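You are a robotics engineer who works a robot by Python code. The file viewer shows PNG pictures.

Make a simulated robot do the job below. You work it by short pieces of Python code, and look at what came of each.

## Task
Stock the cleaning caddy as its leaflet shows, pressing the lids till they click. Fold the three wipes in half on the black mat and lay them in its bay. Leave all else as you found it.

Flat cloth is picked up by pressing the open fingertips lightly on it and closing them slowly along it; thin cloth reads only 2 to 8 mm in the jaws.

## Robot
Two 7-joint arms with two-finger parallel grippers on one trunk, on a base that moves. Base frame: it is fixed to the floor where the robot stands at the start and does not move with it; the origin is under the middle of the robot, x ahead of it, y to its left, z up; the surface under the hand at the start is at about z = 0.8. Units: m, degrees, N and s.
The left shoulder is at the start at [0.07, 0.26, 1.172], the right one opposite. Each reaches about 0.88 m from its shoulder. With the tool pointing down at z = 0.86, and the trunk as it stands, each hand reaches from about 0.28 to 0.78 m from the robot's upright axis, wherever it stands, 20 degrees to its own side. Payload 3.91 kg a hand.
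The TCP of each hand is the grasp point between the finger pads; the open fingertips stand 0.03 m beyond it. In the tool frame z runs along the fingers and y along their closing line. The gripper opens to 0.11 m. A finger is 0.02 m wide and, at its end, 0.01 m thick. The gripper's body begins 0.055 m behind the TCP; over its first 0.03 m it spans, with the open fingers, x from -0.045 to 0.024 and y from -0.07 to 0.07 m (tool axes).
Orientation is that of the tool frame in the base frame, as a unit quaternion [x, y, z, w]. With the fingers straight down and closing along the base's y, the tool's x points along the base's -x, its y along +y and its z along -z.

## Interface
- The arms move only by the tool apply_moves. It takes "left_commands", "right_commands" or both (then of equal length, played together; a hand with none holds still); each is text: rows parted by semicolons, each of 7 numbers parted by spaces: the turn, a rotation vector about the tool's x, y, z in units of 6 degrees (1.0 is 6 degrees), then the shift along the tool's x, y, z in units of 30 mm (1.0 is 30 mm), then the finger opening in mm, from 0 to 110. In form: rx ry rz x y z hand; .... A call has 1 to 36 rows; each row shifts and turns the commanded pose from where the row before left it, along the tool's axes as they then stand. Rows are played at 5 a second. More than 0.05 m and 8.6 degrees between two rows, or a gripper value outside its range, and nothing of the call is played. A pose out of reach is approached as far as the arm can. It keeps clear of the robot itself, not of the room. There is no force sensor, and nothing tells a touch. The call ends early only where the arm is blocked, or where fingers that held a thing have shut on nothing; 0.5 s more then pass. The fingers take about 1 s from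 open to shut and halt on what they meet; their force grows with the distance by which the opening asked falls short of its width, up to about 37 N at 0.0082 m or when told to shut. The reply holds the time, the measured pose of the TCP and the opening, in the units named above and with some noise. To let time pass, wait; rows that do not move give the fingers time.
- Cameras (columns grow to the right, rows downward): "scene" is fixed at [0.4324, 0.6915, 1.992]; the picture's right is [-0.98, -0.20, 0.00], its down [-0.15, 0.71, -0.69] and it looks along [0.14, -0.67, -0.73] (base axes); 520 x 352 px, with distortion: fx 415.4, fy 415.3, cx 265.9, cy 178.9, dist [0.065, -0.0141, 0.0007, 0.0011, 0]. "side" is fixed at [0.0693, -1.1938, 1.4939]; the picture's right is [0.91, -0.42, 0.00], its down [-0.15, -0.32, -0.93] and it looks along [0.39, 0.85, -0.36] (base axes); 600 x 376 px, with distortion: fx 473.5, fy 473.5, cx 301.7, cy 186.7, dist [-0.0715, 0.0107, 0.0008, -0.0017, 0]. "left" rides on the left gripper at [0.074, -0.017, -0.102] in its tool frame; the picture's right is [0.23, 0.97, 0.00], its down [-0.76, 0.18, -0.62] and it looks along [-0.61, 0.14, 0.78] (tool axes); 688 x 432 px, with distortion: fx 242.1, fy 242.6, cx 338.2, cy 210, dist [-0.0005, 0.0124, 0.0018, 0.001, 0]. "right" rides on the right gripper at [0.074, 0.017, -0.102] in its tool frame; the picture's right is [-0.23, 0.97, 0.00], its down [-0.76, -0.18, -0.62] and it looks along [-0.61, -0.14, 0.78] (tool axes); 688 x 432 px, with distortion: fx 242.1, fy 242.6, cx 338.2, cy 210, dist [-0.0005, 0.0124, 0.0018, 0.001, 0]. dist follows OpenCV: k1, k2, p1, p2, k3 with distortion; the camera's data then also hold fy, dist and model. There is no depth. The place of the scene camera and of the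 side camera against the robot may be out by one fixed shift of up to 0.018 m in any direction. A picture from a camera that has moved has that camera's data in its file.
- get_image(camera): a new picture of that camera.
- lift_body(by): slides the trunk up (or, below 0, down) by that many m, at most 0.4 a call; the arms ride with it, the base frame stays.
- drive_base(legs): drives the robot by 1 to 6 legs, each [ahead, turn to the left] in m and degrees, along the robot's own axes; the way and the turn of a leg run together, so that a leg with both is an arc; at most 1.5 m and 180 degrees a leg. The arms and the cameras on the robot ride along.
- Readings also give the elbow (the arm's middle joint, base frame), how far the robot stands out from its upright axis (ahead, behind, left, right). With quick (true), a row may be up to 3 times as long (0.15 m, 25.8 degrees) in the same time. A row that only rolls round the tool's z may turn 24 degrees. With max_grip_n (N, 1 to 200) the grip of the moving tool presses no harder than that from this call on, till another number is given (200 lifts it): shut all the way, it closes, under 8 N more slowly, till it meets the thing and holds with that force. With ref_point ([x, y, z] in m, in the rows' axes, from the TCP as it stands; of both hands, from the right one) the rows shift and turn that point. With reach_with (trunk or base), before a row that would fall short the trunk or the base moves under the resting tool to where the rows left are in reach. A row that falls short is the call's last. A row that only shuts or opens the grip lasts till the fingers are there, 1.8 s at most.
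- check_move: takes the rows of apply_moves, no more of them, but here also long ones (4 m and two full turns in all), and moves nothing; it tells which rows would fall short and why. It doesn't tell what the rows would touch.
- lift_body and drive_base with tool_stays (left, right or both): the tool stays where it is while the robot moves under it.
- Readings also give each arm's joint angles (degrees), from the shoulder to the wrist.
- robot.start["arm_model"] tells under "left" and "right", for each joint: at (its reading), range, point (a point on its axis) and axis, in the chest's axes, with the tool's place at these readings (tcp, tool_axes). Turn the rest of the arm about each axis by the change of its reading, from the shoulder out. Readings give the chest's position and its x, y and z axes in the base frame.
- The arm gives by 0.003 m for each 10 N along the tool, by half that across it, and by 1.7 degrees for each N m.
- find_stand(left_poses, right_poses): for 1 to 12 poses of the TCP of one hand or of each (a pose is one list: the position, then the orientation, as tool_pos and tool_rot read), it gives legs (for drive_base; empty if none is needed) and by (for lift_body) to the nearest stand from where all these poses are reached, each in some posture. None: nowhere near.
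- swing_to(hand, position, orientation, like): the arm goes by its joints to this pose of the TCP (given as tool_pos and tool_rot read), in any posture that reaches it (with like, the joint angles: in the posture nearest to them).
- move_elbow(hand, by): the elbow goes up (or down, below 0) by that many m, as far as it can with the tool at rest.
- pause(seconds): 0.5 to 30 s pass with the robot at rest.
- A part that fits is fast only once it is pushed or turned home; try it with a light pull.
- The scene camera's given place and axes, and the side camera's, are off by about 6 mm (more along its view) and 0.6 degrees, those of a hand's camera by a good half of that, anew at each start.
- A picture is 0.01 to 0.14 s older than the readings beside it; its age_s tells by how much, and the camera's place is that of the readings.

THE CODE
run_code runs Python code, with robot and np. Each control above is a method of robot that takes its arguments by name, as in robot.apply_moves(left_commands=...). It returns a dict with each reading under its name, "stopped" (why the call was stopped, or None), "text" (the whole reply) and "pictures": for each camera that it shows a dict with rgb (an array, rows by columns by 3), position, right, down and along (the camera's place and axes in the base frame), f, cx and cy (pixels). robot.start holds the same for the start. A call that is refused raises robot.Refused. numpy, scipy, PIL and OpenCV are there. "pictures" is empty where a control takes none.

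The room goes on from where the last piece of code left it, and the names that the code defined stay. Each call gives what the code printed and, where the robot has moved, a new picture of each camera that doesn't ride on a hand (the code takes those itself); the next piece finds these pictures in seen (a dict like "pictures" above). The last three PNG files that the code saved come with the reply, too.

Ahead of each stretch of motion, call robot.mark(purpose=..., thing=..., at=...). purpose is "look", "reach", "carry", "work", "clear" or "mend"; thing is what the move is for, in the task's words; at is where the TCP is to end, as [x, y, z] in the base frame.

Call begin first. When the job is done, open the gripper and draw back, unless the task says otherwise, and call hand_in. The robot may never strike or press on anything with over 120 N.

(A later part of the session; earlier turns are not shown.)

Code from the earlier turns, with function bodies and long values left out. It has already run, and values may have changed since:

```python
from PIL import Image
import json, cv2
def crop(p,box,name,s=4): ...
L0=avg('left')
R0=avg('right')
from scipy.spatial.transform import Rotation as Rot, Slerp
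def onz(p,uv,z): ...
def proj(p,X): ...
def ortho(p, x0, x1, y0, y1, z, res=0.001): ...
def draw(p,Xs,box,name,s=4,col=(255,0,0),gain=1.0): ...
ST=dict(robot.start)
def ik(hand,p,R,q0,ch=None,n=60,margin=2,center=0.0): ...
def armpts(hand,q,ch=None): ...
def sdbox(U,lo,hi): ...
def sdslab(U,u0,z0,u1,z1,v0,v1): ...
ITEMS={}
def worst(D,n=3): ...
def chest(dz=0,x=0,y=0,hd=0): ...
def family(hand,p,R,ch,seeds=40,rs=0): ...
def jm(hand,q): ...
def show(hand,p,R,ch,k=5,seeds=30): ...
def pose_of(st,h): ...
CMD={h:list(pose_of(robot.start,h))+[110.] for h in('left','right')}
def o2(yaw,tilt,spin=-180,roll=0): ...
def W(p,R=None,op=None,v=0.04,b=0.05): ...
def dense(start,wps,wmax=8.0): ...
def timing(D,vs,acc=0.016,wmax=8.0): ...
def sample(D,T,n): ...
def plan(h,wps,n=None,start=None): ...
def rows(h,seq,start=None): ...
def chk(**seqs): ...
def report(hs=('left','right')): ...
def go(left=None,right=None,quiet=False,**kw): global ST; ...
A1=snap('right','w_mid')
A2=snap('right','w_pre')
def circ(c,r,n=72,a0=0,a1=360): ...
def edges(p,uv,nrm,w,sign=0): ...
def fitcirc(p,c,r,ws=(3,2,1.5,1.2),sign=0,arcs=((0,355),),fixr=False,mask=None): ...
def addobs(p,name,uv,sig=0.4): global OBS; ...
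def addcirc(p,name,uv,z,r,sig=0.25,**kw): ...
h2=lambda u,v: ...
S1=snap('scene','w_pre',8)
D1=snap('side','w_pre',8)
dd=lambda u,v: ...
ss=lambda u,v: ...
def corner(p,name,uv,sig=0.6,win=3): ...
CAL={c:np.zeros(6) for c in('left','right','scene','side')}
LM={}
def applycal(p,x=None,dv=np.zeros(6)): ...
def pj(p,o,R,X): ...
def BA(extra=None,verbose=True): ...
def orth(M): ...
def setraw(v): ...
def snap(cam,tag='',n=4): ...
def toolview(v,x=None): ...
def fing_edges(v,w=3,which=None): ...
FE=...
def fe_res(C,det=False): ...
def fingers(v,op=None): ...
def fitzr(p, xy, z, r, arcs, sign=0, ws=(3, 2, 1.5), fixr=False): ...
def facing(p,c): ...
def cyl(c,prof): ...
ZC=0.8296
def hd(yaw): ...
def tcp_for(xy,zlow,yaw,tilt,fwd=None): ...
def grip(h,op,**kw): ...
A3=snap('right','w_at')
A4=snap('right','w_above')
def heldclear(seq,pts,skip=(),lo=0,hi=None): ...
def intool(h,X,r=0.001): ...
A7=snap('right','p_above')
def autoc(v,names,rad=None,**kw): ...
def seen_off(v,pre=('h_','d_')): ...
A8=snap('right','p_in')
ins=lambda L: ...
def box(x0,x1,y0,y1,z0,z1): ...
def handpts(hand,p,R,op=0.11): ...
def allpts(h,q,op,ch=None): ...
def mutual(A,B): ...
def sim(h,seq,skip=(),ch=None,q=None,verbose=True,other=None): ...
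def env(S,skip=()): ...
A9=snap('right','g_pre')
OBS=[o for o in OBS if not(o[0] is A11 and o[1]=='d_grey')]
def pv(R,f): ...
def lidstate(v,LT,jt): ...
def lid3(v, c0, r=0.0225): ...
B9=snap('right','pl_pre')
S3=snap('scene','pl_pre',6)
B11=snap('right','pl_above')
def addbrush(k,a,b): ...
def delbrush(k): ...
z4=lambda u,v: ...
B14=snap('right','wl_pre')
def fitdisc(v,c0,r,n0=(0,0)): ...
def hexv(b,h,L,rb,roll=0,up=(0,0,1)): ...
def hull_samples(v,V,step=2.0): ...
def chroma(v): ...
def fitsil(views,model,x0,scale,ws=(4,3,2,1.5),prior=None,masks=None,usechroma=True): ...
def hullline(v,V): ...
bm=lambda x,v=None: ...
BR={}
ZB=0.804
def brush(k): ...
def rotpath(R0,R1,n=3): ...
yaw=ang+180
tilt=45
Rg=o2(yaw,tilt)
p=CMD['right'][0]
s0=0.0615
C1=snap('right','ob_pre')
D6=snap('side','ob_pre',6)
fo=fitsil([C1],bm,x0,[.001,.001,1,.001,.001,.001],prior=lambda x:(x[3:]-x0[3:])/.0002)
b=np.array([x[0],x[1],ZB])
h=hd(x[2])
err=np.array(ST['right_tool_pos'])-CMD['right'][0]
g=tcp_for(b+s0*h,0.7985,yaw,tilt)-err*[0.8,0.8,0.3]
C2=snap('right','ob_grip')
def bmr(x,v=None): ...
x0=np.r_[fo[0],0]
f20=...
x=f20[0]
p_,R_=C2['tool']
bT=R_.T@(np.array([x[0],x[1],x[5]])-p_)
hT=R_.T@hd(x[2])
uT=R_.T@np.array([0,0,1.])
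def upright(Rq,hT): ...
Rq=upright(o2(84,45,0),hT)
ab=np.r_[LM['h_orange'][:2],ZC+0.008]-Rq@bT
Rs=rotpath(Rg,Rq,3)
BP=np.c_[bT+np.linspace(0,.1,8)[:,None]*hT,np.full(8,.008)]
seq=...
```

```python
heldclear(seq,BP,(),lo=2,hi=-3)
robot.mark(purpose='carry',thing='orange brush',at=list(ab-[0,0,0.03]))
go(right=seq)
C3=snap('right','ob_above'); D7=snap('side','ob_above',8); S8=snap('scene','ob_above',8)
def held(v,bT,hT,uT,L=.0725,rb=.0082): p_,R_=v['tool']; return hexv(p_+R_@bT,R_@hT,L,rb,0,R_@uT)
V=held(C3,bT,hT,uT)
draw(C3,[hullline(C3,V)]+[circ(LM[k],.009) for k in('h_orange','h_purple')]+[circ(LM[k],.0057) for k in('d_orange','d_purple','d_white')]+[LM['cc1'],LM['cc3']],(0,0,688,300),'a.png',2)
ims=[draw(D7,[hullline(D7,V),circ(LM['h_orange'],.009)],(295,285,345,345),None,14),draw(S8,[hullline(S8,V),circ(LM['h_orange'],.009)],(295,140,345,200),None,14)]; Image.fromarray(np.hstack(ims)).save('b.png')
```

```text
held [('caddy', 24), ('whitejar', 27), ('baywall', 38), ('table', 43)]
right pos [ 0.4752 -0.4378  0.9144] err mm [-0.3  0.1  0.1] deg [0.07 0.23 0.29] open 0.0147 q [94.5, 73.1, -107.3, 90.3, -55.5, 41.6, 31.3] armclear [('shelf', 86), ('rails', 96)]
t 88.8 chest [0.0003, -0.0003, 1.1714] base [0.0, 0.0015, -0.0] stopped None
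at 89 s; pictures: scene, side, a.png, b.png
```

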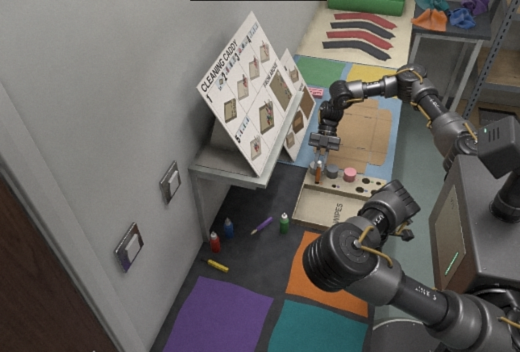

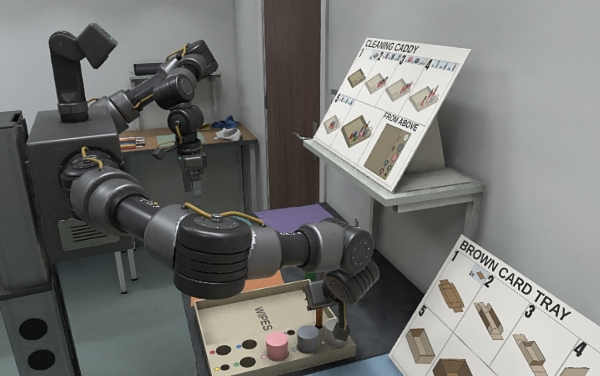

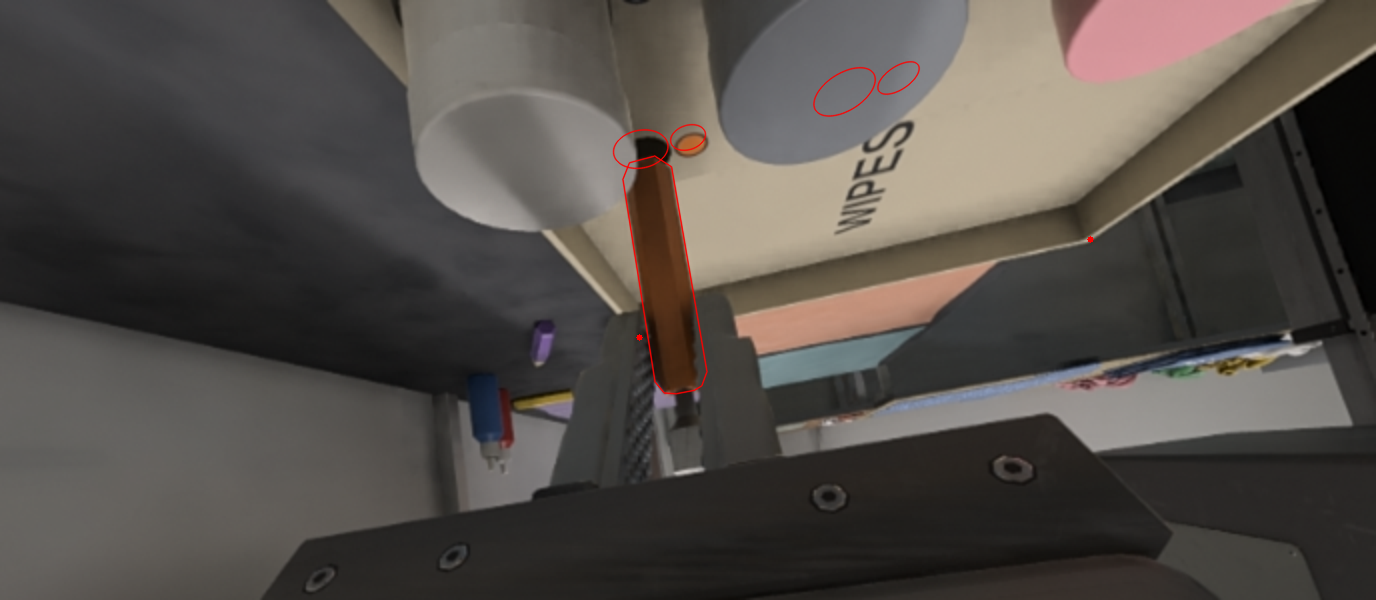

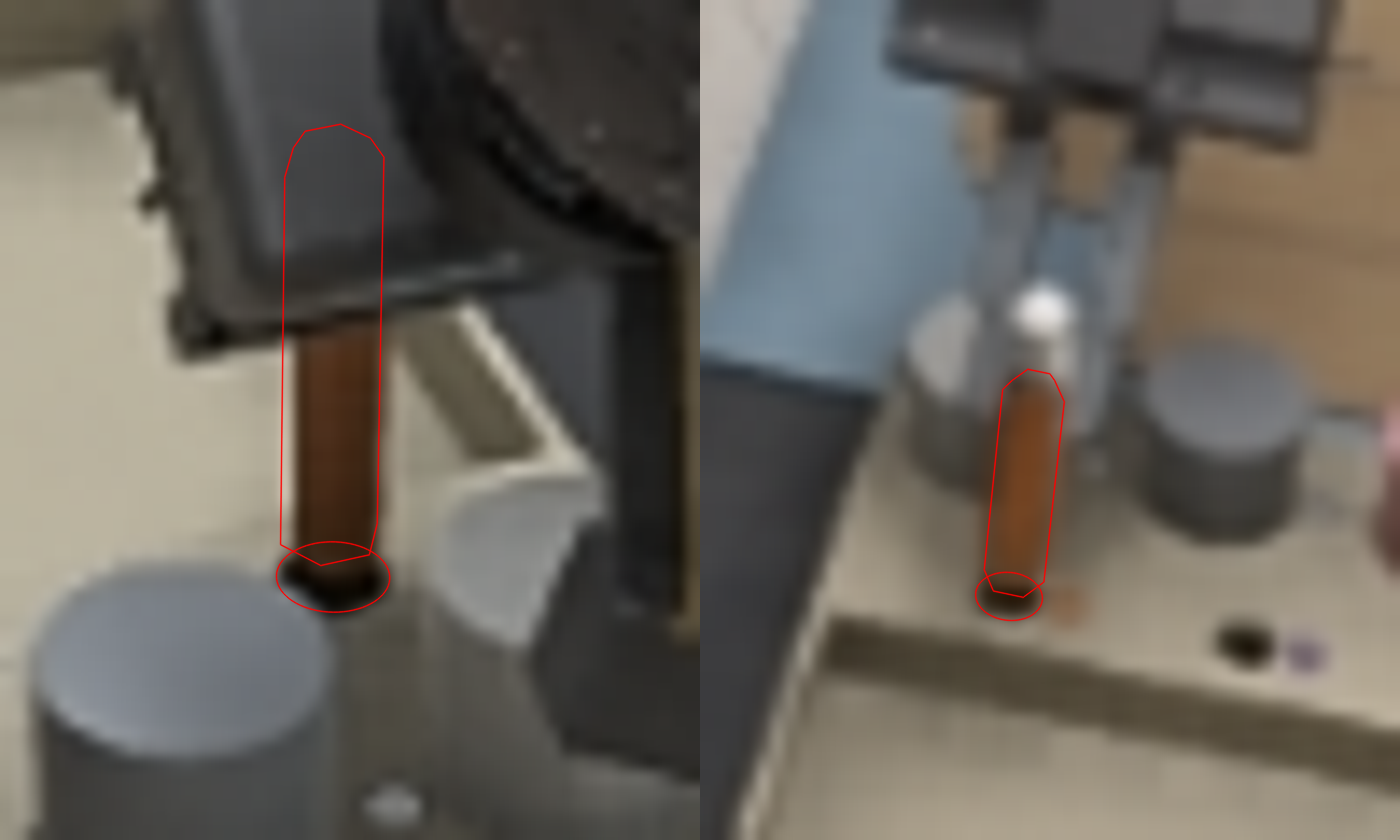

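```python
addcirc(C3,'d_orange',h2(690,144),LM['d_orange'][2],.0057,sign=1)
corner(C3,'cc3',h2(1090,240))
Xs=[]
for k in('white','grey','pink'):
    c0=np.r_[LM['h_'+k][:2],0.8655]
    for v in(D6,C3,S8)+((B11,) if k=='grey' else ()):
        if v is S8 and k=='white': continue
        if v is C3:
            uv={'white':h2(523,158),'grey':proj(v,c0)+[0,3],'pink':proj(v,c0)+[0,3]}[k]
            Xs.append(addcirc(v,'k_'+k,uv,c0[2],.0226,sign=0,ws=(4,3,2,1.5),sig=0.5 if k=='white' else 1.0))
        else: addcirc(v,'k_'+k,proj(v,c0),c0[2],.0226,sign=0,ws=(2,1.5,1.2),sig=.3)
# the word on the bay's floor as a landmark
def patchobs(name,c,ref,views,half=(0.02,0.025),res=0.0005,sig=0.3):
    def O(v,c,m=0): 
        im=cv2.cvtColor(ortho(v,c[0]-half[0]-m,c[0]+half[0]+m-1e-6,c[1]-half[1]-m,c[1]+half[1]+m-1e-6,c[2],res),cv2.COLOR_RGB2GRAY).astype(np.float32); return cv2.GaussianBlur(im,(0,0),2)
    T=O(ref,c); addobs(ref,name,proj(ref,c),sig)
    for v in views:
        m=0.016; M=cv2.matchTemplate(O(v,c,m),T,cv2.TM_CCOEFF_NORMED); i,j=np.unravel_index(M.argmax(),M.shape)
        if 0<i<M.shape[0]-1 and 0<j<M.shape[1]-1 and M.max()>0.75:
            di=0.5*(M[i-1,j]-M[i+1,j])/(M[i-1,j]-2*M[i,j]+M[i+1,j]); dj=0.5*(M[i,j-1]-M[i,j+1])/(M[i,j-1]-2*M[i,j]+M[i,j+1])
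            sh=np.array([m-(i+di)*res,m-(j+dj)*res,0]); addobs(v,name,proj(v,c+sh),sig); print(name,v['tag'],v['cam'],(sh[:2]*1000).round(1),round(float(M.max()),2))
zf=0.8025
cW=onz(A7,h2(398,186),zf); cS=onz(A7,h2(478,232),zf); print(cW,cS)
patchobs('w_W',cW,A7,[A8,B11,C3,D1,D6,L0,S1]); patchobs('w_S',cS,A7,[A8,B11,C3,D1,D6,S1,A1],half=(0.018,0.02))
addobs(C3,'pb_tip',h2(539,364),0.8); addobs(B9,'pb_tip',np.array([170,158])/6+[480,90]-.5,0.6); addobs(C1,'pb_tip',h2(311,160),0.5)
FE_SAVE=list(FE)
print('--- without finger edges'); BA(None,verbose=False); print({k:LM[k].round(4) for k in('h_orange','l_pink','w_W','k_white','o_fl')},C3['dv']*1000); print(fe_res(CAL,True).round(1))
print('--- with'); BA(fe_res,verbose=True)
draw(C3,Xs,(100,0,688,200),'a.png',2.4);
```

```text
ob_above right d_orange [ 0.4626 -0.4084  0.8296] r 0.0058 e 0.11 71
ob_pre side k_white [ 0.4918 -0.4694  0.8655] r 0.0228 e 0.09 67
ob_above right k_white [ 0.4919 -0.4653  0.8655] r 0.0233 e 0.21 68
ob_pre side k_grey [ 0.4282 -0.4644  0.8655] r 0.0230 e 0.12 69
ob_above right k_grey [ 0.4266 -0.4596  0.8655] r 0.0229 e 0.15 49
ob_above scene k_grey [ 0.4275 -0.4651  0.8655] r 0.0225 e 0.13 69
pl_above right k_grey [ 0.4274 -0.4642  0.8655] r 0.0225 e 0.23 68
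ob_pre side k_pink [ 0.3615 -0.457   0.8655] r 0.0223 e 0.13 67
ob_above right k_pink [ 0.1916 -0.5534  0.8655] r 0.2180 e 9.00 5
ob_above scene k_pink [ 0.3613 -0.4586  0.8655] r 0.0223 e 0.10 71
[ 0.3921 -0.2751  0.8025] [ 0.3864 -0.3267  0.8025]
w_W p_in right [-0.1 -0.2] 0.99
w_W pl_above right [-0.4 -0.4] 1.0
w_W ob_above right [-0.7  3.9] 0.97
w_W w_pre side [0.4 0.1] 0.88
w_W ob_pre side [0.4 0.2] 0.88
w_W start left [ 1. -4.] 0.99
w_S p_in right [-0.1 -0.2] 1.0
w_S pl_above right [-0.4 -0.4] 1.0
w_S ob_above right [-0.9  3.9] 0.93
w_S w_pre side [0.4 0.5] 0.94
w_S ob_pre side [0.4 0.5] 0.94
w_S w_pre scene [-0.5 -3.2] 0.79
w_S w_mid right [ 0.9 -0.7] 0.99
--- without finger edges
left [-1.3  1.1 -0.7] [ 0.2   0.04 -0.21] sd [1.6 1.7 1.2] [0.23 0.21 0.14]
right [ 1.3  4.2 -0.4] [ 0.29 -0.04 -0.33] sd [0.3 0.4 0.5] [0.07 0.05 0.05]
scene [-9.5  3.4 12.4] [-0.4   0.03 -0.71] sd [4.4 5.1 2.8] [0.19 0.17 0.12]
side [ 6.8 -0.   8.8] [-0.19 -0.16 -0.41] sd [1.9 2.2 1.8] [0.1  0.09 0.1 ]
{'h_orange': array([ 0.4777, -0.4143,  0.832 ]), 'l_pink': array([ 0.6469, -0.041 ,  0.8122]), 'w_W': array([ 0.3915, -0.277 ,  0.8062]), 'k_white': array([ 0.4884, -0.474 ,  0.8716]), 'o_fl': array([0.5222, 0.0449, 0.8012])} [-0.0607  0.1528 -0.1001  1.3725  0.0988  0.1047]
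[ 1.3 -1.3 -1.5 -2.8  2.1 -0.6  1.2 -1.2 -1.8  1.9 -0.5  3.2 -1.3  0.4  1.7 -0.4 -1.7  1.9  0.9 -3.2 -1.3]
--- with
left [-2.9 -0.1  0.5] [ 0.21 -0.1  -0.14] sd [0.5 0.5 0.5] [0.17 0.15 0.11]
right [1.2 3.8 1.3] [ 0.25 -0.05 -0.29] sd [0.2 0.2 0.4] [0.07 0.05 0.05]
scene [-9.9  3.9 13.3] [-0.37  0.03 -0.65] sd [4.4 5.  2.7] [0.19 0.17 0.12]
side [ 7.3  0.2 10.3] [-0.13 -0.14 -0.41] sd [1.9 2.2 1.7] [0.1  0.09 0.1 ]
right start 19 rms 0.60 [ 0.2  0.  -0.3] [ 0.   -0.06 -0.02] [('card1', [-0.1, 1.3]), ('card2', [-0.4, -3.2])]
right w_mid 9 rms 0.13 [ 0.3 -0.2 -0.2] [-0.01 -0.03 -0.04] []
right w_pre 10 rms 0.45 [-0.1  0.2  0. ] [ 0.03  0.01 -0.03] [('card2', [-0.0, 1.9])]
side w_pre 14 rms 0.08 [0. 0. 0.] [0. 0. 0.] []
scene w_pre 13 rms 0.08 [0. 0. 0.] [0. 0. 0.] []
left start 10 rms 0.30 [ 0.2  0.1 -0. ] [ 0.02 -0.03 -0.03] [('cc1', [-0.3, 1.1])]
scene start 11 rms 0.30 [0. 0. 0.] [0. 0. 0.] []
side start 10 rms 0.36 [0. 0. 0.] [0. 0. 0.] []
right w_at 4 rms 1.05 [-0.1  0.   0.8] [-0.02  0.12  0.02] [('card2', [-2.0, -2.2])]
right w_above 6 rms 0.95 [-0.2  0.2 -0.2] [ 0.02  0.02 -0.03] [('card2', [2.3, 2.3])]
right p_at 2 rms 0.02 [-0.   0.2 -0. ] [0.01 0.   0.01] []
right p_above 13 rms 8.93 [ 0.2  0.  -0.3] [-0.01 -0.08 -0.01] [('card2', [25.7, -37.5])]
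right p_in 10 rms 0.05 [ 0.3 -0.1 -0.3] [-0.02 -0.02  0.01] []
right g_pre 8 rms 0.30 [ 0.2 -0.   0.3] [-0.01 -0.01 -0.01] []
right g_above 3 rms 0.04 [-0.3 -0.1 -0.1] [-0.01  0.02  0.02] []
right g_in 3 rms 0.04 [-0.2 -0.  -0.2] [-0.01  0.02  0.01] []
right g_rel 3 rms 0.03 [-0.2 -0.1 -0.2] [-0.01  0.02  0.01] []
right gl_pre 5 rms 0.10 [-0.  -0.3  0.2] [-0.01  0.01 -0.  ] []
right gl_above 3 rms 0.02 [-0.2 -0.2 -0.1] [-0.02  0.02  0.01] []
right pl_pre 2 rms 0.08 [-0.   0.2 -0.1] [ 0.02 -0.    0.  ] []
right pl_above 7 rms 0.04 [ 0.3 -0.  -0.2] [-0.04 -0.03 -0.01] []
right wl_pre 1 rms 0.03 [0.1 0.2 0.1] [ 0.02 -0.   -0.  ] []
right ob_above 8 rms 3544.93 [-0.3 -0.4 -0.6] [0.03 0.02 0.01] [('k_pink', [12627.8, -6450.0])]
side ob_pre 5 rms 15.83 [0. 0. 0.] [0. 0. 0.] [('k_pink', [0.3, -50.1])]
scene ob_above 2 rms 3.99 [0. 0. 0.] [0. 0. 0.] [('k_pink', [-8.0, 0.1])]
right ob_pre 1 rms 0.10 [-0.1  0.1  0. ] [0.01 0.01 0.02] []
h_white [ 0.4907 -0.4712  0.8308] [0.4 0.4 0.5]
h_grey [ 0.426  -0.4652  0.8308] [0.2 0.2 0.5]
h_pink [ 0.3615 -0.4589  0.831 ] [0.3 0.4 0.5]
h_orange [ 0.478  -0.414   0.8308] [0.2 0.2 0.5]
h_purple [ 0.4134 -0.4079  0.8308] [0.2 0.2 0.5]
d_white [ 0.461  -0.4685  0.8311] [0.2 0.2 0.5]
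d_grey [ 0.3965 -0.4624  0.8311] [0.3 0.3 0.5]
d_orange [ 0.4622 -0.4125  0.8312] [0.2 0.2 0.4]
d_purple [ 0.3977 -0.4064  0.831 ] [0.2 0.2 0.5]
j_white [ 0.5962 -0.4318  0.8563] [0.3 0.3 0.6]
l_grey [ 0.5547 -0.047   0.8107] [0.3 0.3 0.5]
l_pink [ 0.6471 -0.0408  0.8106] [0.3 0.3 0.5]
j_pink [ 0.6859 -0.4488  0.857 ] [0.5 0.4 0.7]
l_white [ 0.7333 -0.2133  0.8105] [0.4 0.4 0.6]
h_green [ 0.2975 -0.4566  0.831 ] [0.6 0.8 0.5]
h_yellow [ 0.2515 -0.4523  0.831 ] [0.6 0.9 0.5]
h_red [ 0.2636 -0.4011  0.831 ] [0.7 1.1 0.5]
h_blue [ 0.3184 -0.4065  0.831 ] [0.6 0.8 0.5]
j_grey [0.5684 0.0314 0.856 ] [0.4 0.4 0.7]
o_fl [0.5223 0.045  0.7996] [0.4 0.5 0.7]
o_fr [ 0.4944 -0.2031  0.7997] [0.7 0.6 1. ]
cc1 [ 0.5452 -0.2267  0.8308] [0.4 0.5 0.5]
cc2 [ 0.5192 -0.504   0.831 ] [0.4 0.4 0.5]
card1 [ 0.4577 -0.5377  0.8009] [0.5 0.5 1.2]
card2 [ 0.5048 -0.6131  0.7904] [0.7 1.5 2. ]
cc3 [ 0.2489 -0.2006  0.8308] [0.6 1.  0.5]
lf [ 0.582  -0.5365  0.802 ] [0.5 0.6 1.3]
o_nl [0.2718 0.0755 0.7995] [0.8 0.8 1.2]
t_fr [0.5196 0.0663 0.7995] [0.6 0.6 0.9]
t_nr [0.2699 0.0965 0.7989] [0.8 0.9 1.1]
t_nl [0.2973 0.3426 0.7993] [1.1 1.6 1.1]
p_nr [0.5535 0.0697 0.7995] [0.5 0.6 0.9]
p_fr [0.8022 0.04   0.7997] [1.7 1.9 1.2]
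d_pink [ 0.3319 -0.4562  0.831 ] [0.3 0.3 0.5]
d_blue [ 0.2957 -0.4046  0.831 ] [0.4 0.4 0.5]
b_green [ 0.5671 -0.1887  0.8962] [0.3 0.5 0.5]
pb_tip [ 0.6764 -0.1477  0.8059] [0.4 0.4 0.6]
k_white [ 0.486  -0.4785  0.8745] [ 5.2 10.1  8.1]
k_grey [ 0.4273 -0.4649  0.8679] [0.3 0.3 0.6]
k_pink [ 0.3936 -0.3839  0.9342] [2.5 5.5 5. ]
w_W [ 0.392  -0.2768  0.8047] [0.3 0.5 0.5]
w_S [ 0.3862 -0.3285  0.8051] [0.2 0.4 0.6]
code6:25: RuntimeWarning: invalid value encountered in cast
  else: cv2.polylines(im,[np.round(uv*16).astype(np.int32)],False,col,1,cv2.LINE_AA,4)
at 89 s; pictures: a.png
```

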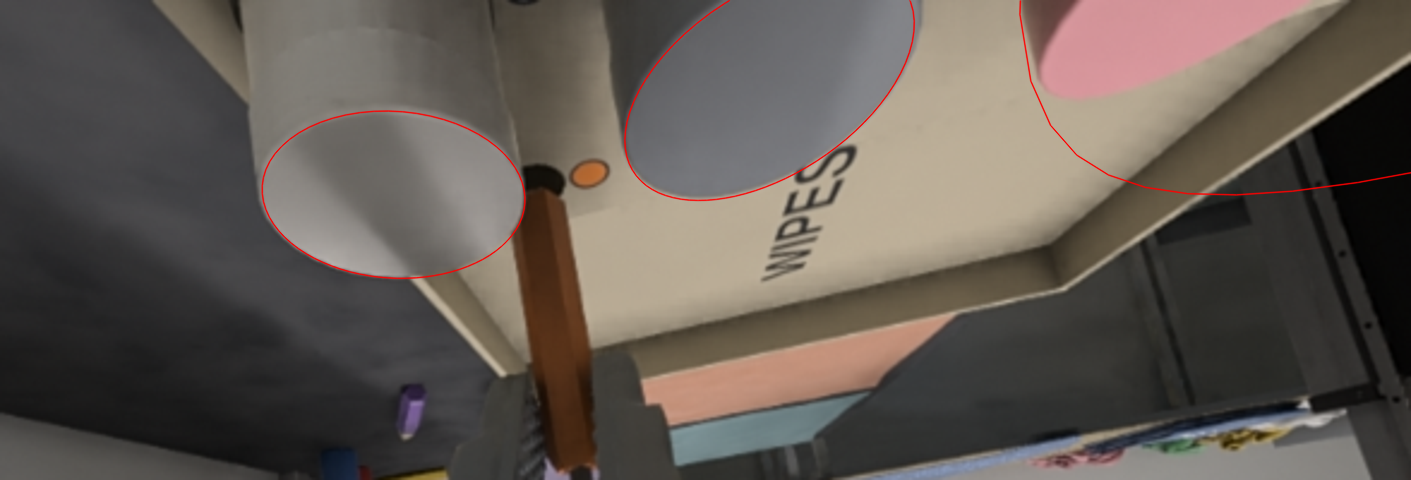

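```python
OBS=[o for o in OBS if not((o[0] is C3 and o[1]=='k_pink') or o[1] in('card2',) or (o[1]=='card1' and o[0] is R0))]
for k in('k_pink','k_white','card1'): LM.pop(k,None)
FE=[e for e,r_ in zip(FE_SAVE,[0,0,1,0,0,0,0,0,0,0,0,1,0,0,0,0,0,0,0,0,0]) if not r_]
def fe_res(C,det=False):
    def res(d):
        r_=[]
        for v,a,b,E in FE:
            AB=np.array([a,b]).copy(); AB[:,1]+=np.sign(AB[:,1])*d[0]; AB[:,2]+=d[1]; AB[:,0]*=1+d[2]/0.01
            t=toolview(v,C[v['cam']]); uv=pj(t,t['position'],np.array([t['right'],t['down'],t['along']]),AB); tg=uv[1]-uv[0]; n=np.array([tg[1],-tg[0]])/np.linalg.norm(tg)
            r_.append(np.mean((E-uv[0])@n))
        return np.array(r_)
    r0=res(np.zeros(3)); J=np.array([res(np.eye(3)[k]*1e-3)-r0 for k in range(3)]).T
    d=np.linalg.lstsq(np.vstack([J/0.4,np.eye(3)/2.0]),np.r_[-r0/0.4,0,0,0],rcond=None)[0]
    if det: return d,r0+J@d
    return np.r_[(r0+J@d)/0.4,d/2.0]
BA(fe_res,verbose=True); print(fe_res(CAL,True))
```

```text
left [-3.5  0.6 -1.9] [ 0.24 -0.23 -0.19] sd [0.5 0.6 0.7] [0.17 0.15 0.1 ]
right [ 1.2  4.3 -0.2] [ 0.29 -0.03 -0.33] sd [0.2 0.4 0.5] [0.07 0.05 0.05]
scene [-6.8  1.8 10.9] [-0.34  0.13 -0.75] sd [4.4 5.  2.7] [0.19 0.17 0.12]
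side [6.2 1.3 8.9] [-0.24 -0.17 -0.34] sd [1.9 2.2 1.7] [0.1  0.09 0.1 ]
right start 17 rms 0.23 [ 0.3 -0.  -0.2] [-0.01 -0.07 -0.  ] []
right w_mid 9 rms 0.10 [ 0.2 -0.  -0. ] [ 0.01 -0.03 -0.03] []
right w_pre 9 rms 0.12 [ 0.1  0.1 -0. ] [ 0.01 -0.    0.  ] []
side w_pre 14 rms 0.06 [0. 0. 0.] [0. 0. 0.] []
scene w_pre 13 rms 0.06 [0. 0. 0.] [0. 0. 0.] []
left start 10 rms 0.28 [0.1 0.  0.1] [ 0.02 -0.03 -0.03] [('cc1', [0.1, 1.1])]
scene start 11 rms 0.31 [0. 0. 0.] [0. 0. 0.] []
side start 10 rms 0.35 [0. 0. 0.] [0. 0. 0.] [('t_nr', [-1.0, -0.6])]
right w_at 3 rms 0.11 [-0.   0.1  0.1] [ 0.01  0.03 -0.01] []
right w_above 5 rms 0.18 [-0.1 -0.  -0.1] [-0.01  0.01  0.02] []
right p_at 2 rms 0.04 [0.1 0.  0. ] [ 0.   -0.01  0.  ] []
right p_above 12 rms 0.20 [ 0.1 -0.1 -0.1] [-0.02 -0.02 -0.02] []
right p_in 10 rms 0.05 [ 0.1 -0.2 -0.2] [-0.03 -0.    0.  ] []
right g_pre 8 rms 0.30 [ 0.1 -0.1  0.3] [-0.01  0.01 -0.01] []
right g_above 3 rms 0.04 [-0.1 -0.1  0. ] [-0.01  0.    0.01] []
right g_in 3 rms 0.02 [ 0.  -0.  -0.1] [-0.  0.  0.] []
right g_rel 3 rms 0.01 [ 0. -0. -0.] [-0. -0.  0.] []
right gl_pre 5 rms 0.10 [-0.1 -0.1  0.3] [ 0.01  0.01 -0.  ] []
right gl_above 3 rms 0.02 [ 0.1 -0.   0. ] [ 0.   -0.01  0.  ] []
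right pl_pre 2 rms 0.09 [-0.1  0.1 -0.1] [ 0.01 -0.    0.01] []
right pl_above 7 rms 0.05 [ 0.1  0.1 -0.1] [-0.03 -0.02 -0.01] []
right wl_pre 1 rms 0.00 [0. 0. 0.] [ 0. -0. -0.] []
right ob_above 7 rms 0.39 [-0.1  0.1 -0.2] [ 0.05  0.01 -0.05] []
side ob_pre 5 rms 0.08 [0. 0. 0.] [0. 0. 0.] []
scene ob_above 2 rms 0.07 [0. 0. 0.] [0. 0. 0.] []
right ob_pre 1 rms 0.08 [-0.1  0.1 -0.1] [0.   0.02 0.01] []
h_white [ 0.4903 -0.4714  0.8318] [0.4 0.4 0.6]
h_grey [ 0.4256 -0.4653  0.8317] [0.3 0.2 0.6]
h_pink [ 0.361  -0.459   0.8318] [0.3 0.4 0.6]
h_orange [ 0.4777 -0.4141  0.8317] [0.3 0.2 0.6]
h_purple [ 0.413  -0.4079  0.8317] [0.3 0.2 0.6]
d_white [ 0.4607 -0.4687  0.832 ] [0.3 0.2 0.6]
d_grey [ 0.396  -0.4625  0.832 ] [0.3 0.3 0.6]
d_orange [ 0.462  -0.4125  0.8321] [0.3 0.2 0.5]
d_purple [ 0.3973 -0.4064  0.832 ] [0.3 0.2 0.6]
j_white [ 0.5957 -0.432   0.8577] [0.4 0.2 0.7]
l_grey [ 0.5544 -0.047   0.8122] [0.4 0.3 0.6]
l_pink [ 0.6468 -0.0409  0.8122] [0.4 0.3 0.7]
j_pink [ 0.6853 -0.449   0.8585] [0.6 0.3 0.8]
l_white [ 0.7329 -0.2137  0.8121] [0.5 0.4 0.7]
h_green [ 0.2969 -0.4569  0.8319] [0.6 0.8 0.6]
h_yellow [ 0.2509 -0.4526  0.8319] [0.6 0.9 0.6]
h_red [ 0.263  -0.4015  0.8319] [0.7 1.  0.6]
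h_blue [ 0.3178 -0.4068  0.8319] [0.6 0.8 0.6]
j_grey [0.5682 0.0313 0.8575] [0.4 0.4 0.8]
o_fl [0.5221 0.045  0.8011] [0.5 0.5 0.8]
o_fr [ 0.494  -0.2031  0.8011] [0.7 0.6 1.1]
cc1 [ 0.545  -0.2265  0.8318] [0.5 0.5 0.6]
cc2 [ 0.5189 -0.5042  0.8319] [0.5 0.4 0.6]
cc3 [ 0.248  -0.1998  0.8318] [0.6 0.9 0.6]
lf [ 0.5812 -0.5366  0.8046] [0.5 0.6 1.3]
o_nl [0.2711 0.0756 0.8009] [0.8 0.8 1.2]
t_fr [0.5194 0.0665 0.801 ] [0.6 0.6 1. ]
t_nr [0.2692 0.0967 0.8003] [0.8 0.9 1.2]
t_nl [0.2966 0.3437 0.8007] [1.1 1.6 1.2]
p_nr [0.5533 0.0697 0.801 ] [0.5 0.6 1. ]
p_fr [0.8022 0.0401 0.8013] [1.7 2.  1.2]
card1 [ 0.4574 -0.5381  0.8015] [0.6 0.5 1.4]
d_pink [ 0.3313 -0.4563  0.8319] [0.4 0.3 0.6]
d_blue [ 0.295  -0.4045  0.8319] [0.4 0.4 0.6]
b_green [ 0.5668 -0.1888  0.8978] [0.4 0.5 0.6]
pb_tip [ 0.6761 -0.1479  0.8073] [0.4 0.4 0.7]
k_white [ 0.4894 -0.4722  0.87  ] [ 5.2 10.1  8. ]
k_grey [ 0.4269 -0.4651  0.8688] [0.3 0.3 0.6]
k_pink [ 0.3604 -0.4581  0.8686] [0.7 1.  1. ]
w_W [ 0.3916 -0.2768  0.806 ] [0.3 0.5 0.7]
w_S [ 0.3858 -0.3284  0.8062] [0.3 0.4 0.7]
(array([ 0.9   , -0.3693, -0.1618]), array([-0.0416, -0.1652, -0.7407,  0.0551, -0.0863, -0.1873, -0.0281,  0.1609, -0.081 , -0.0236,  0.0044, -0.0685, -0.2705,  0.1067, -0.1138,
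        0.0325, -0.1073,  0.0615, -0.1373]))
at 89 s; pictures: none, as the robot has not moved
```

```python
ZT=0.800; ZC=0.8319; ZH=0.808; ZB=0.8069
for k in('white','grey','pink'): ITEMS[k+'jar']=(*LM['h_'+k][:2],.0235,.869)
for k in('red','green','blue'): ITEMS[k]=(*ITEMS[k][:3],.899)
sc6=[.001,.001,1,.001,.001,.001]
x=BR['orange'][0].copy(); x[5]=ZB; BR['orange']=fitsil([A2,A3,A4,C1],bm,x,sc6); print(BR['orange'])
x=BR['purple'][0].copy(); x[5]=ZB; BR['purple']=fitsil([A2,A3,A4,A9,B9,C1],bm,x,sc6); print(BR['purple'])
P_=BR['purple'][0]; x=BR['yellow'][0].copy(); x[5]=ZB
BR['yellow']=fitsil([B9,B14,S1,S3],bm,x,sc6,prior=lambda x:(x[3:]-P_[3:])/.0003,masks=[None,lambda uv:uv[:,1]>42,None,None],ws=(3,2,1.5)); print(BR['yellow'])
x0=np.r_[f20[0][:3],BR['orange'][0][3:],0]
f2=fitsil([C2],bmr,x0,sc6+[5],prior=lambda x:(x[3:6]-x0[3:6])/.0001,masks=[lambda uv:uv[:,1]<155]); x=f2[0]; print(f2)
p_,R_=C2['tool']; bT=R_.T@(np.array([x[0],x[1],x[5]])-p_); hT=R_.T@hd(x[2])
p_,R_=C3['tool']; b0=p_+R_@bT; h0=R_@hT; u0=R_@uT; print('kinematic: butt-hole',b0-LM['h_orange'],h0)
um=lambda x,v=None:hexv(x[:3],[x[3],x[4],1],.0725,.0082,0,u0)
def zmask(v,zmax,X=LM['h_orange']): 
    a,b=proj(v,np.r_[X[:2],zmax]),proj(v,np.r_[X[:2],zmax-0.01]); d_=b-a
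    return lambda uv:(uv-a)@d_>0
x0=np.r_[b0,h0[:2]]
f3=fitsil([C3,D7,S8],um,x0,[.001]*3+[.01]*2,prior=lambda x:np.r_[(x[:3]-x0[:3])/.002,(x[3:]-x0[3:])/.02],masks=[lambda uv:(uv[:,1]<150)&~((uv[:,0]<320)&(uv[:,1]<100)),zmask(D7,0.872),zmask(S8,0.885)],ws=(2,1.5,1.2)); print(f3,f3[0][:3]-LM['h_orange'])
V=um(f3[0]); V0=um(x0)
ims=[draw(C3,[hullline(C3,V0),circ(LM['h_orange'],.009),circ(LM['d_orange'],.0057)],(295,50,365,150),None,8.4,gain=1.6),draw(D7,[hullline(D7,V0),circ(LM['h_orange'],.009)],(305,295,335,335),None,21,gain=1.3),draw(S8,[hullline(S8,V0),circ(LM['h_orange'],.009)],(305,155,330,195),None,21)]; Image.fromarray(np.hstack(ims)).save('b.png')
```

```text
(array([   0.7003,   -0.2912, -156.2628,    0.0727,    0.0082,    0.8062]), 0.11, 396)
(array([ 0.6181, -0.2304, 54.9397,  0.0722,  0.0081,  0.8069]), 0.21, 597)
(array([  0.7182,   0.0059, -16.2575,   0.0722,   0.0081,   0.8066]), 0.25, 181)
(array([   0.7007,   -0.2908, -156.6063,    0.0727,    0.0082,    0.8062,    1.0905]), 0.18, 87)
kinematic: butt-hole [-0.0005 -0.0022  0.0073] [ 0.0052 -0.0002  1.    ]
(array([ 0.4789, -0.4098,  0.8342,  0.0012,  0.0016]), 0.24, 95) [0.0011 0.0043 0.0025]
at 89 s; pictures: b.png
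```

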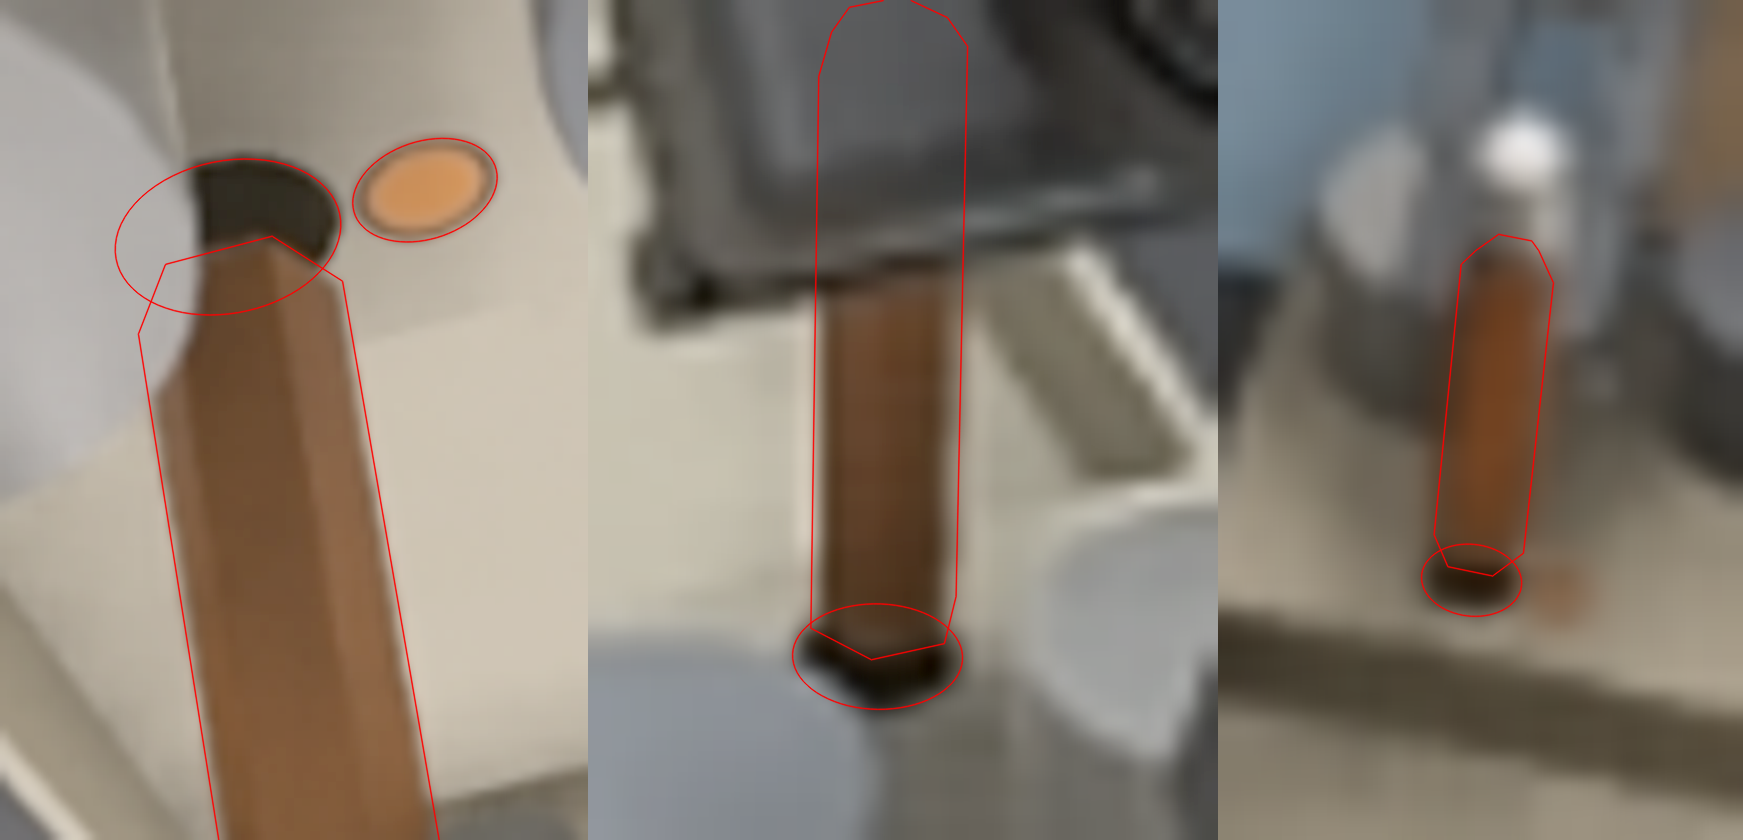

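```python
p=CMD['right'][0]+[0.0005,0.0021,0]
go(right=plan('right',[W(p+[0,0,-0.003],v=0.005,b=0.001),W(p+[0,0,-0.012],v=0.004)]))
C4=snap('right','ob_in1'); D8=snap('side','ob_in1')
V=held(C4,bT,hT,uT)
ims=[draw(C4,[hullline(C4,V),circ(LM['h_orange'],.009),circ(LM['d_orange'],.0057)],(295,50,365,150),None,8.4,gain=1.6),draw(D8,[circ(LM['h_orange'],.009)],(305,295,335,335),None,21,gain=1.3)]; Image.fromarray(np.hstack(ims)).save('b.png')
```

```text
right pos [ 0.4762 -0.4358  0.9024] err mm [0.2 0.  0.1] deg [-0.04  0.13  0.34] open 0.0147 q [92.7, 72.6, -107.4, 89.9, -53.7, 41.2, 31.2] armclear [('shelf', 92), ('whitejar', 98)]
t 89.7 chest [0.0002, -0.0004, 1.1714] base [0.0, 0.0015, -0.0] stopped None
at 90 s; pictures: scene, side, b.png
```

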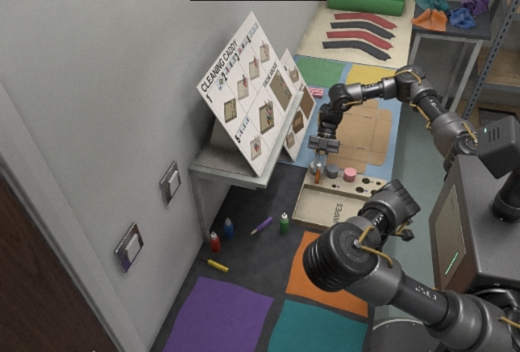

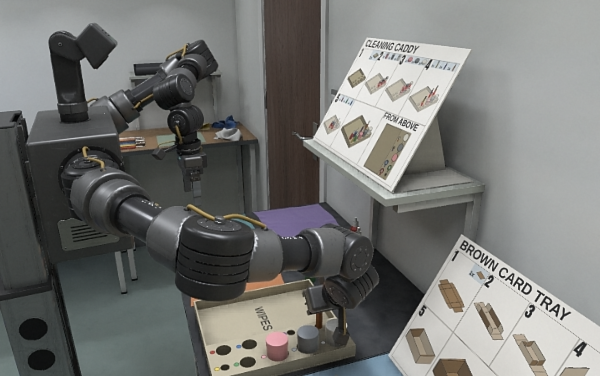

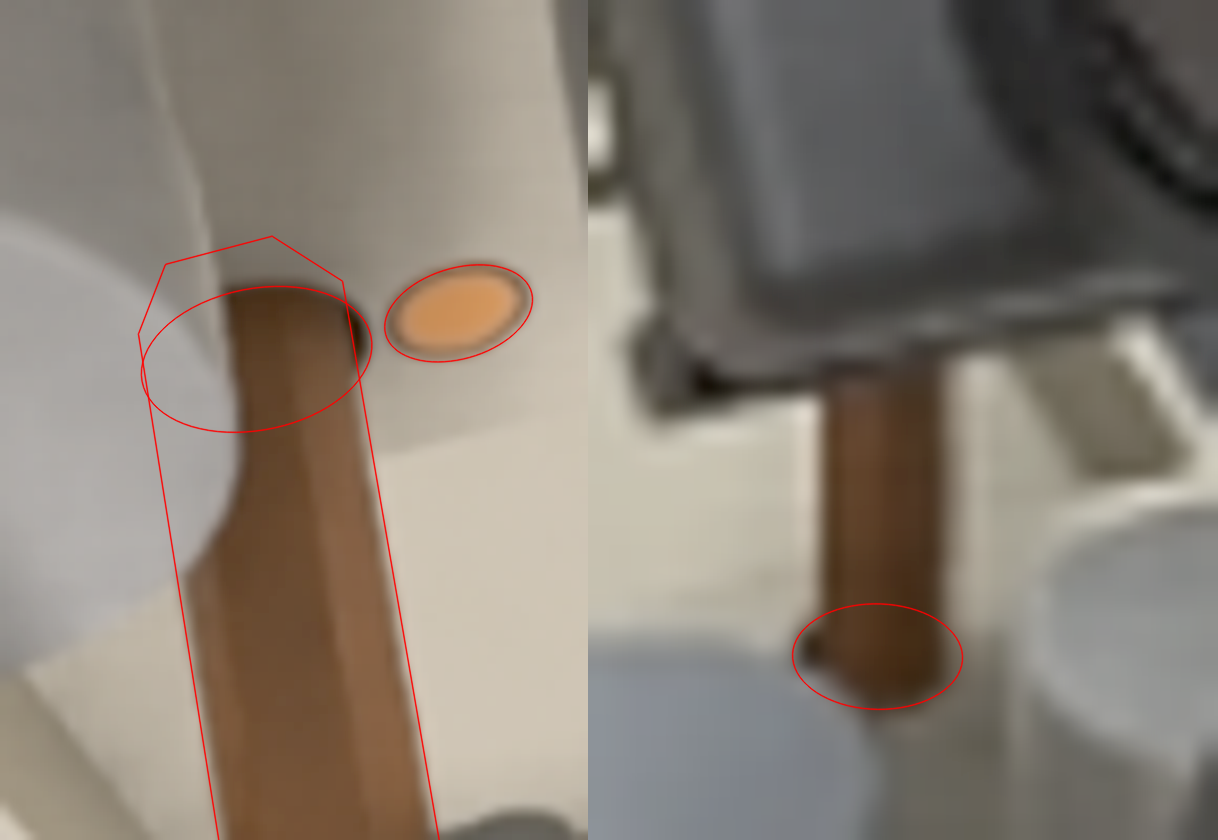

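```python
p=CMD['right'][0]+[-0.0003,0,-0.0178]
seq=plan('right',[W(p,v=0.008)]); sim('right',[(a,b_,30) for a,b_,_ in seq])
go(right=seq)
robot.mark(purpose='clear',thing='orange brush',at=list(p+[0,-0.03,0.05]))
grip('right',32)
C5=snap('right','ob_rel')
draw(C5,[],(200,0,480,250),'a.png',4,gain=1.5)
ITEMS['orange']=(*LM['h_orange'][:2],.009,.909)
for k,kk in(('purple','pu'),('yellow','ye')):
    b,h,_=brush(k); addbrush(kk,b,b+0.1*h)
YE=tuple('yeB%d'%i for i in range(9)); PU=tuple('puB%d'%i for i in range(9))
b,h,ang=brush('yellow')
for tilt in(30,38,45):
    gl=tcp_for(b+0.015*h,0.7995,ang,tilt); Rl=o2(ang,tilt,180); print(tilt,gl)
    for sg in(90,-90):
        seq=plan('left',[W([0.47,0.07,0.97],o2(ang/2,tilt*0.6,sg),70,b=0.1),W(gl-0.07*Rl[:,2],Rl,40),W(gl)]); sim('left',seq,skip=('table',)+YE)
```

```text
right 3 rows; q [  90.   72. -108.   89.  -51.   41.   31.] ikerr 0.0001 jm 32 other 241 arm [('whitejar', 80), ('greyjar', 85), ('shelf', 95)] hand [('whitejar', 8), ('greyjar', 13), ('caddy', 25), ('baywall', 43)]
right pos [ 0.4755 -0.435   0.884 ] err mm [-0.2  0.8 -0.5] deg [-0.03  0.32 -0.11] open 0.0147 q [89.7, 72.3, -107.4, 89.4, -50.9, 40.4, 31.2] armclear [('whitejar', 80), ('greyjar', 84)]
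t 90.8 chest [0.0003, -0.0003, 1.1714] base [0.0, 0.0015, -0.0] stopped None
right pos [ 0.4756 -0.4354  0.8849] err mm [-0.1  0.4  0.4] deg [ 0.11  0.16 -0.17] open 0.0318 q [89.8, 72.3, -107.3, 89.4, -51.0, 40.5, 31.2] armclear [('whitejar', 81), ('greyjar', 85)]
t 91.6 chest [0.0002, -0.0003, 1.1714] base [0.0, 0.0015, -0.0] stopped None
30 [0.7265 0.0034 0.8305]
left 29 rows; q [ 111.  -21. -145.  131.  -82.  -77. -170.] ikerr 0.6040 jm 2 other 204 arm [('table', 161), ('shelf', 229), ('leaflet', 250)] hand [('red', 40), ('wall', 69), ('blue', 86), ('legs', 93)]
left 25 rows; q [  83.   -4. -104.   46.  -51.  -12.  -57.] ikerr 0.0000 jm 9 other 242 arm [('rails', 78), ('shelf', 79), ('leaflet', 104)] hand [('red', 40), ('wall', 69), ('rails', 69), ('shelf', 73)]
38 [0.7224 0.0046 0.8293]
left 29 rows; q [ 122.  -21. -145.  142.  -82.  -74. -170.] ikerr 0.5936 jm 2 other 203 arm [('table', 186), ('shelf', 243), ('leaflet', 266)] hand [('red', 41), ('wall', 87), ('blue', 89), ('legs', 94)]
left 25 rows; q [  81.    2. -103.   59.  -44.  -25.  -56.] ikerr 0.0000 jm 8 other 242 arm [('table', 98), ('yeB0', 104), ('rails', 106)] hand [('red', 41), ('rails', 81), ('shelf', 83), ('wall', 87)]
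45 [0.719  0.0056 0.8278]
left 29 rows; q [ 122.  -21. -145.  142.  -82.  -71. -170.] ikerr 0.5913 jm 2 other 205 arm [('table', 189), ('shelf', 245), ('leaflet', 268)] hand [('red', 43), ('wall', 89), ('blue', 89), ('legs', 96)]
left 25 rows; q [  79.    6. -103.   66.  -36.  -33.  -58.] ikerr 0.0000 jm 7 other 242 arm [('table', 85), ('yeB0', 103), ('yeB1', 111)] hand [('red', 43), ('wall', 89), ('blue', 89), ('shelf', 95)]
at 92 s; pictures: scene, side, a.png
```

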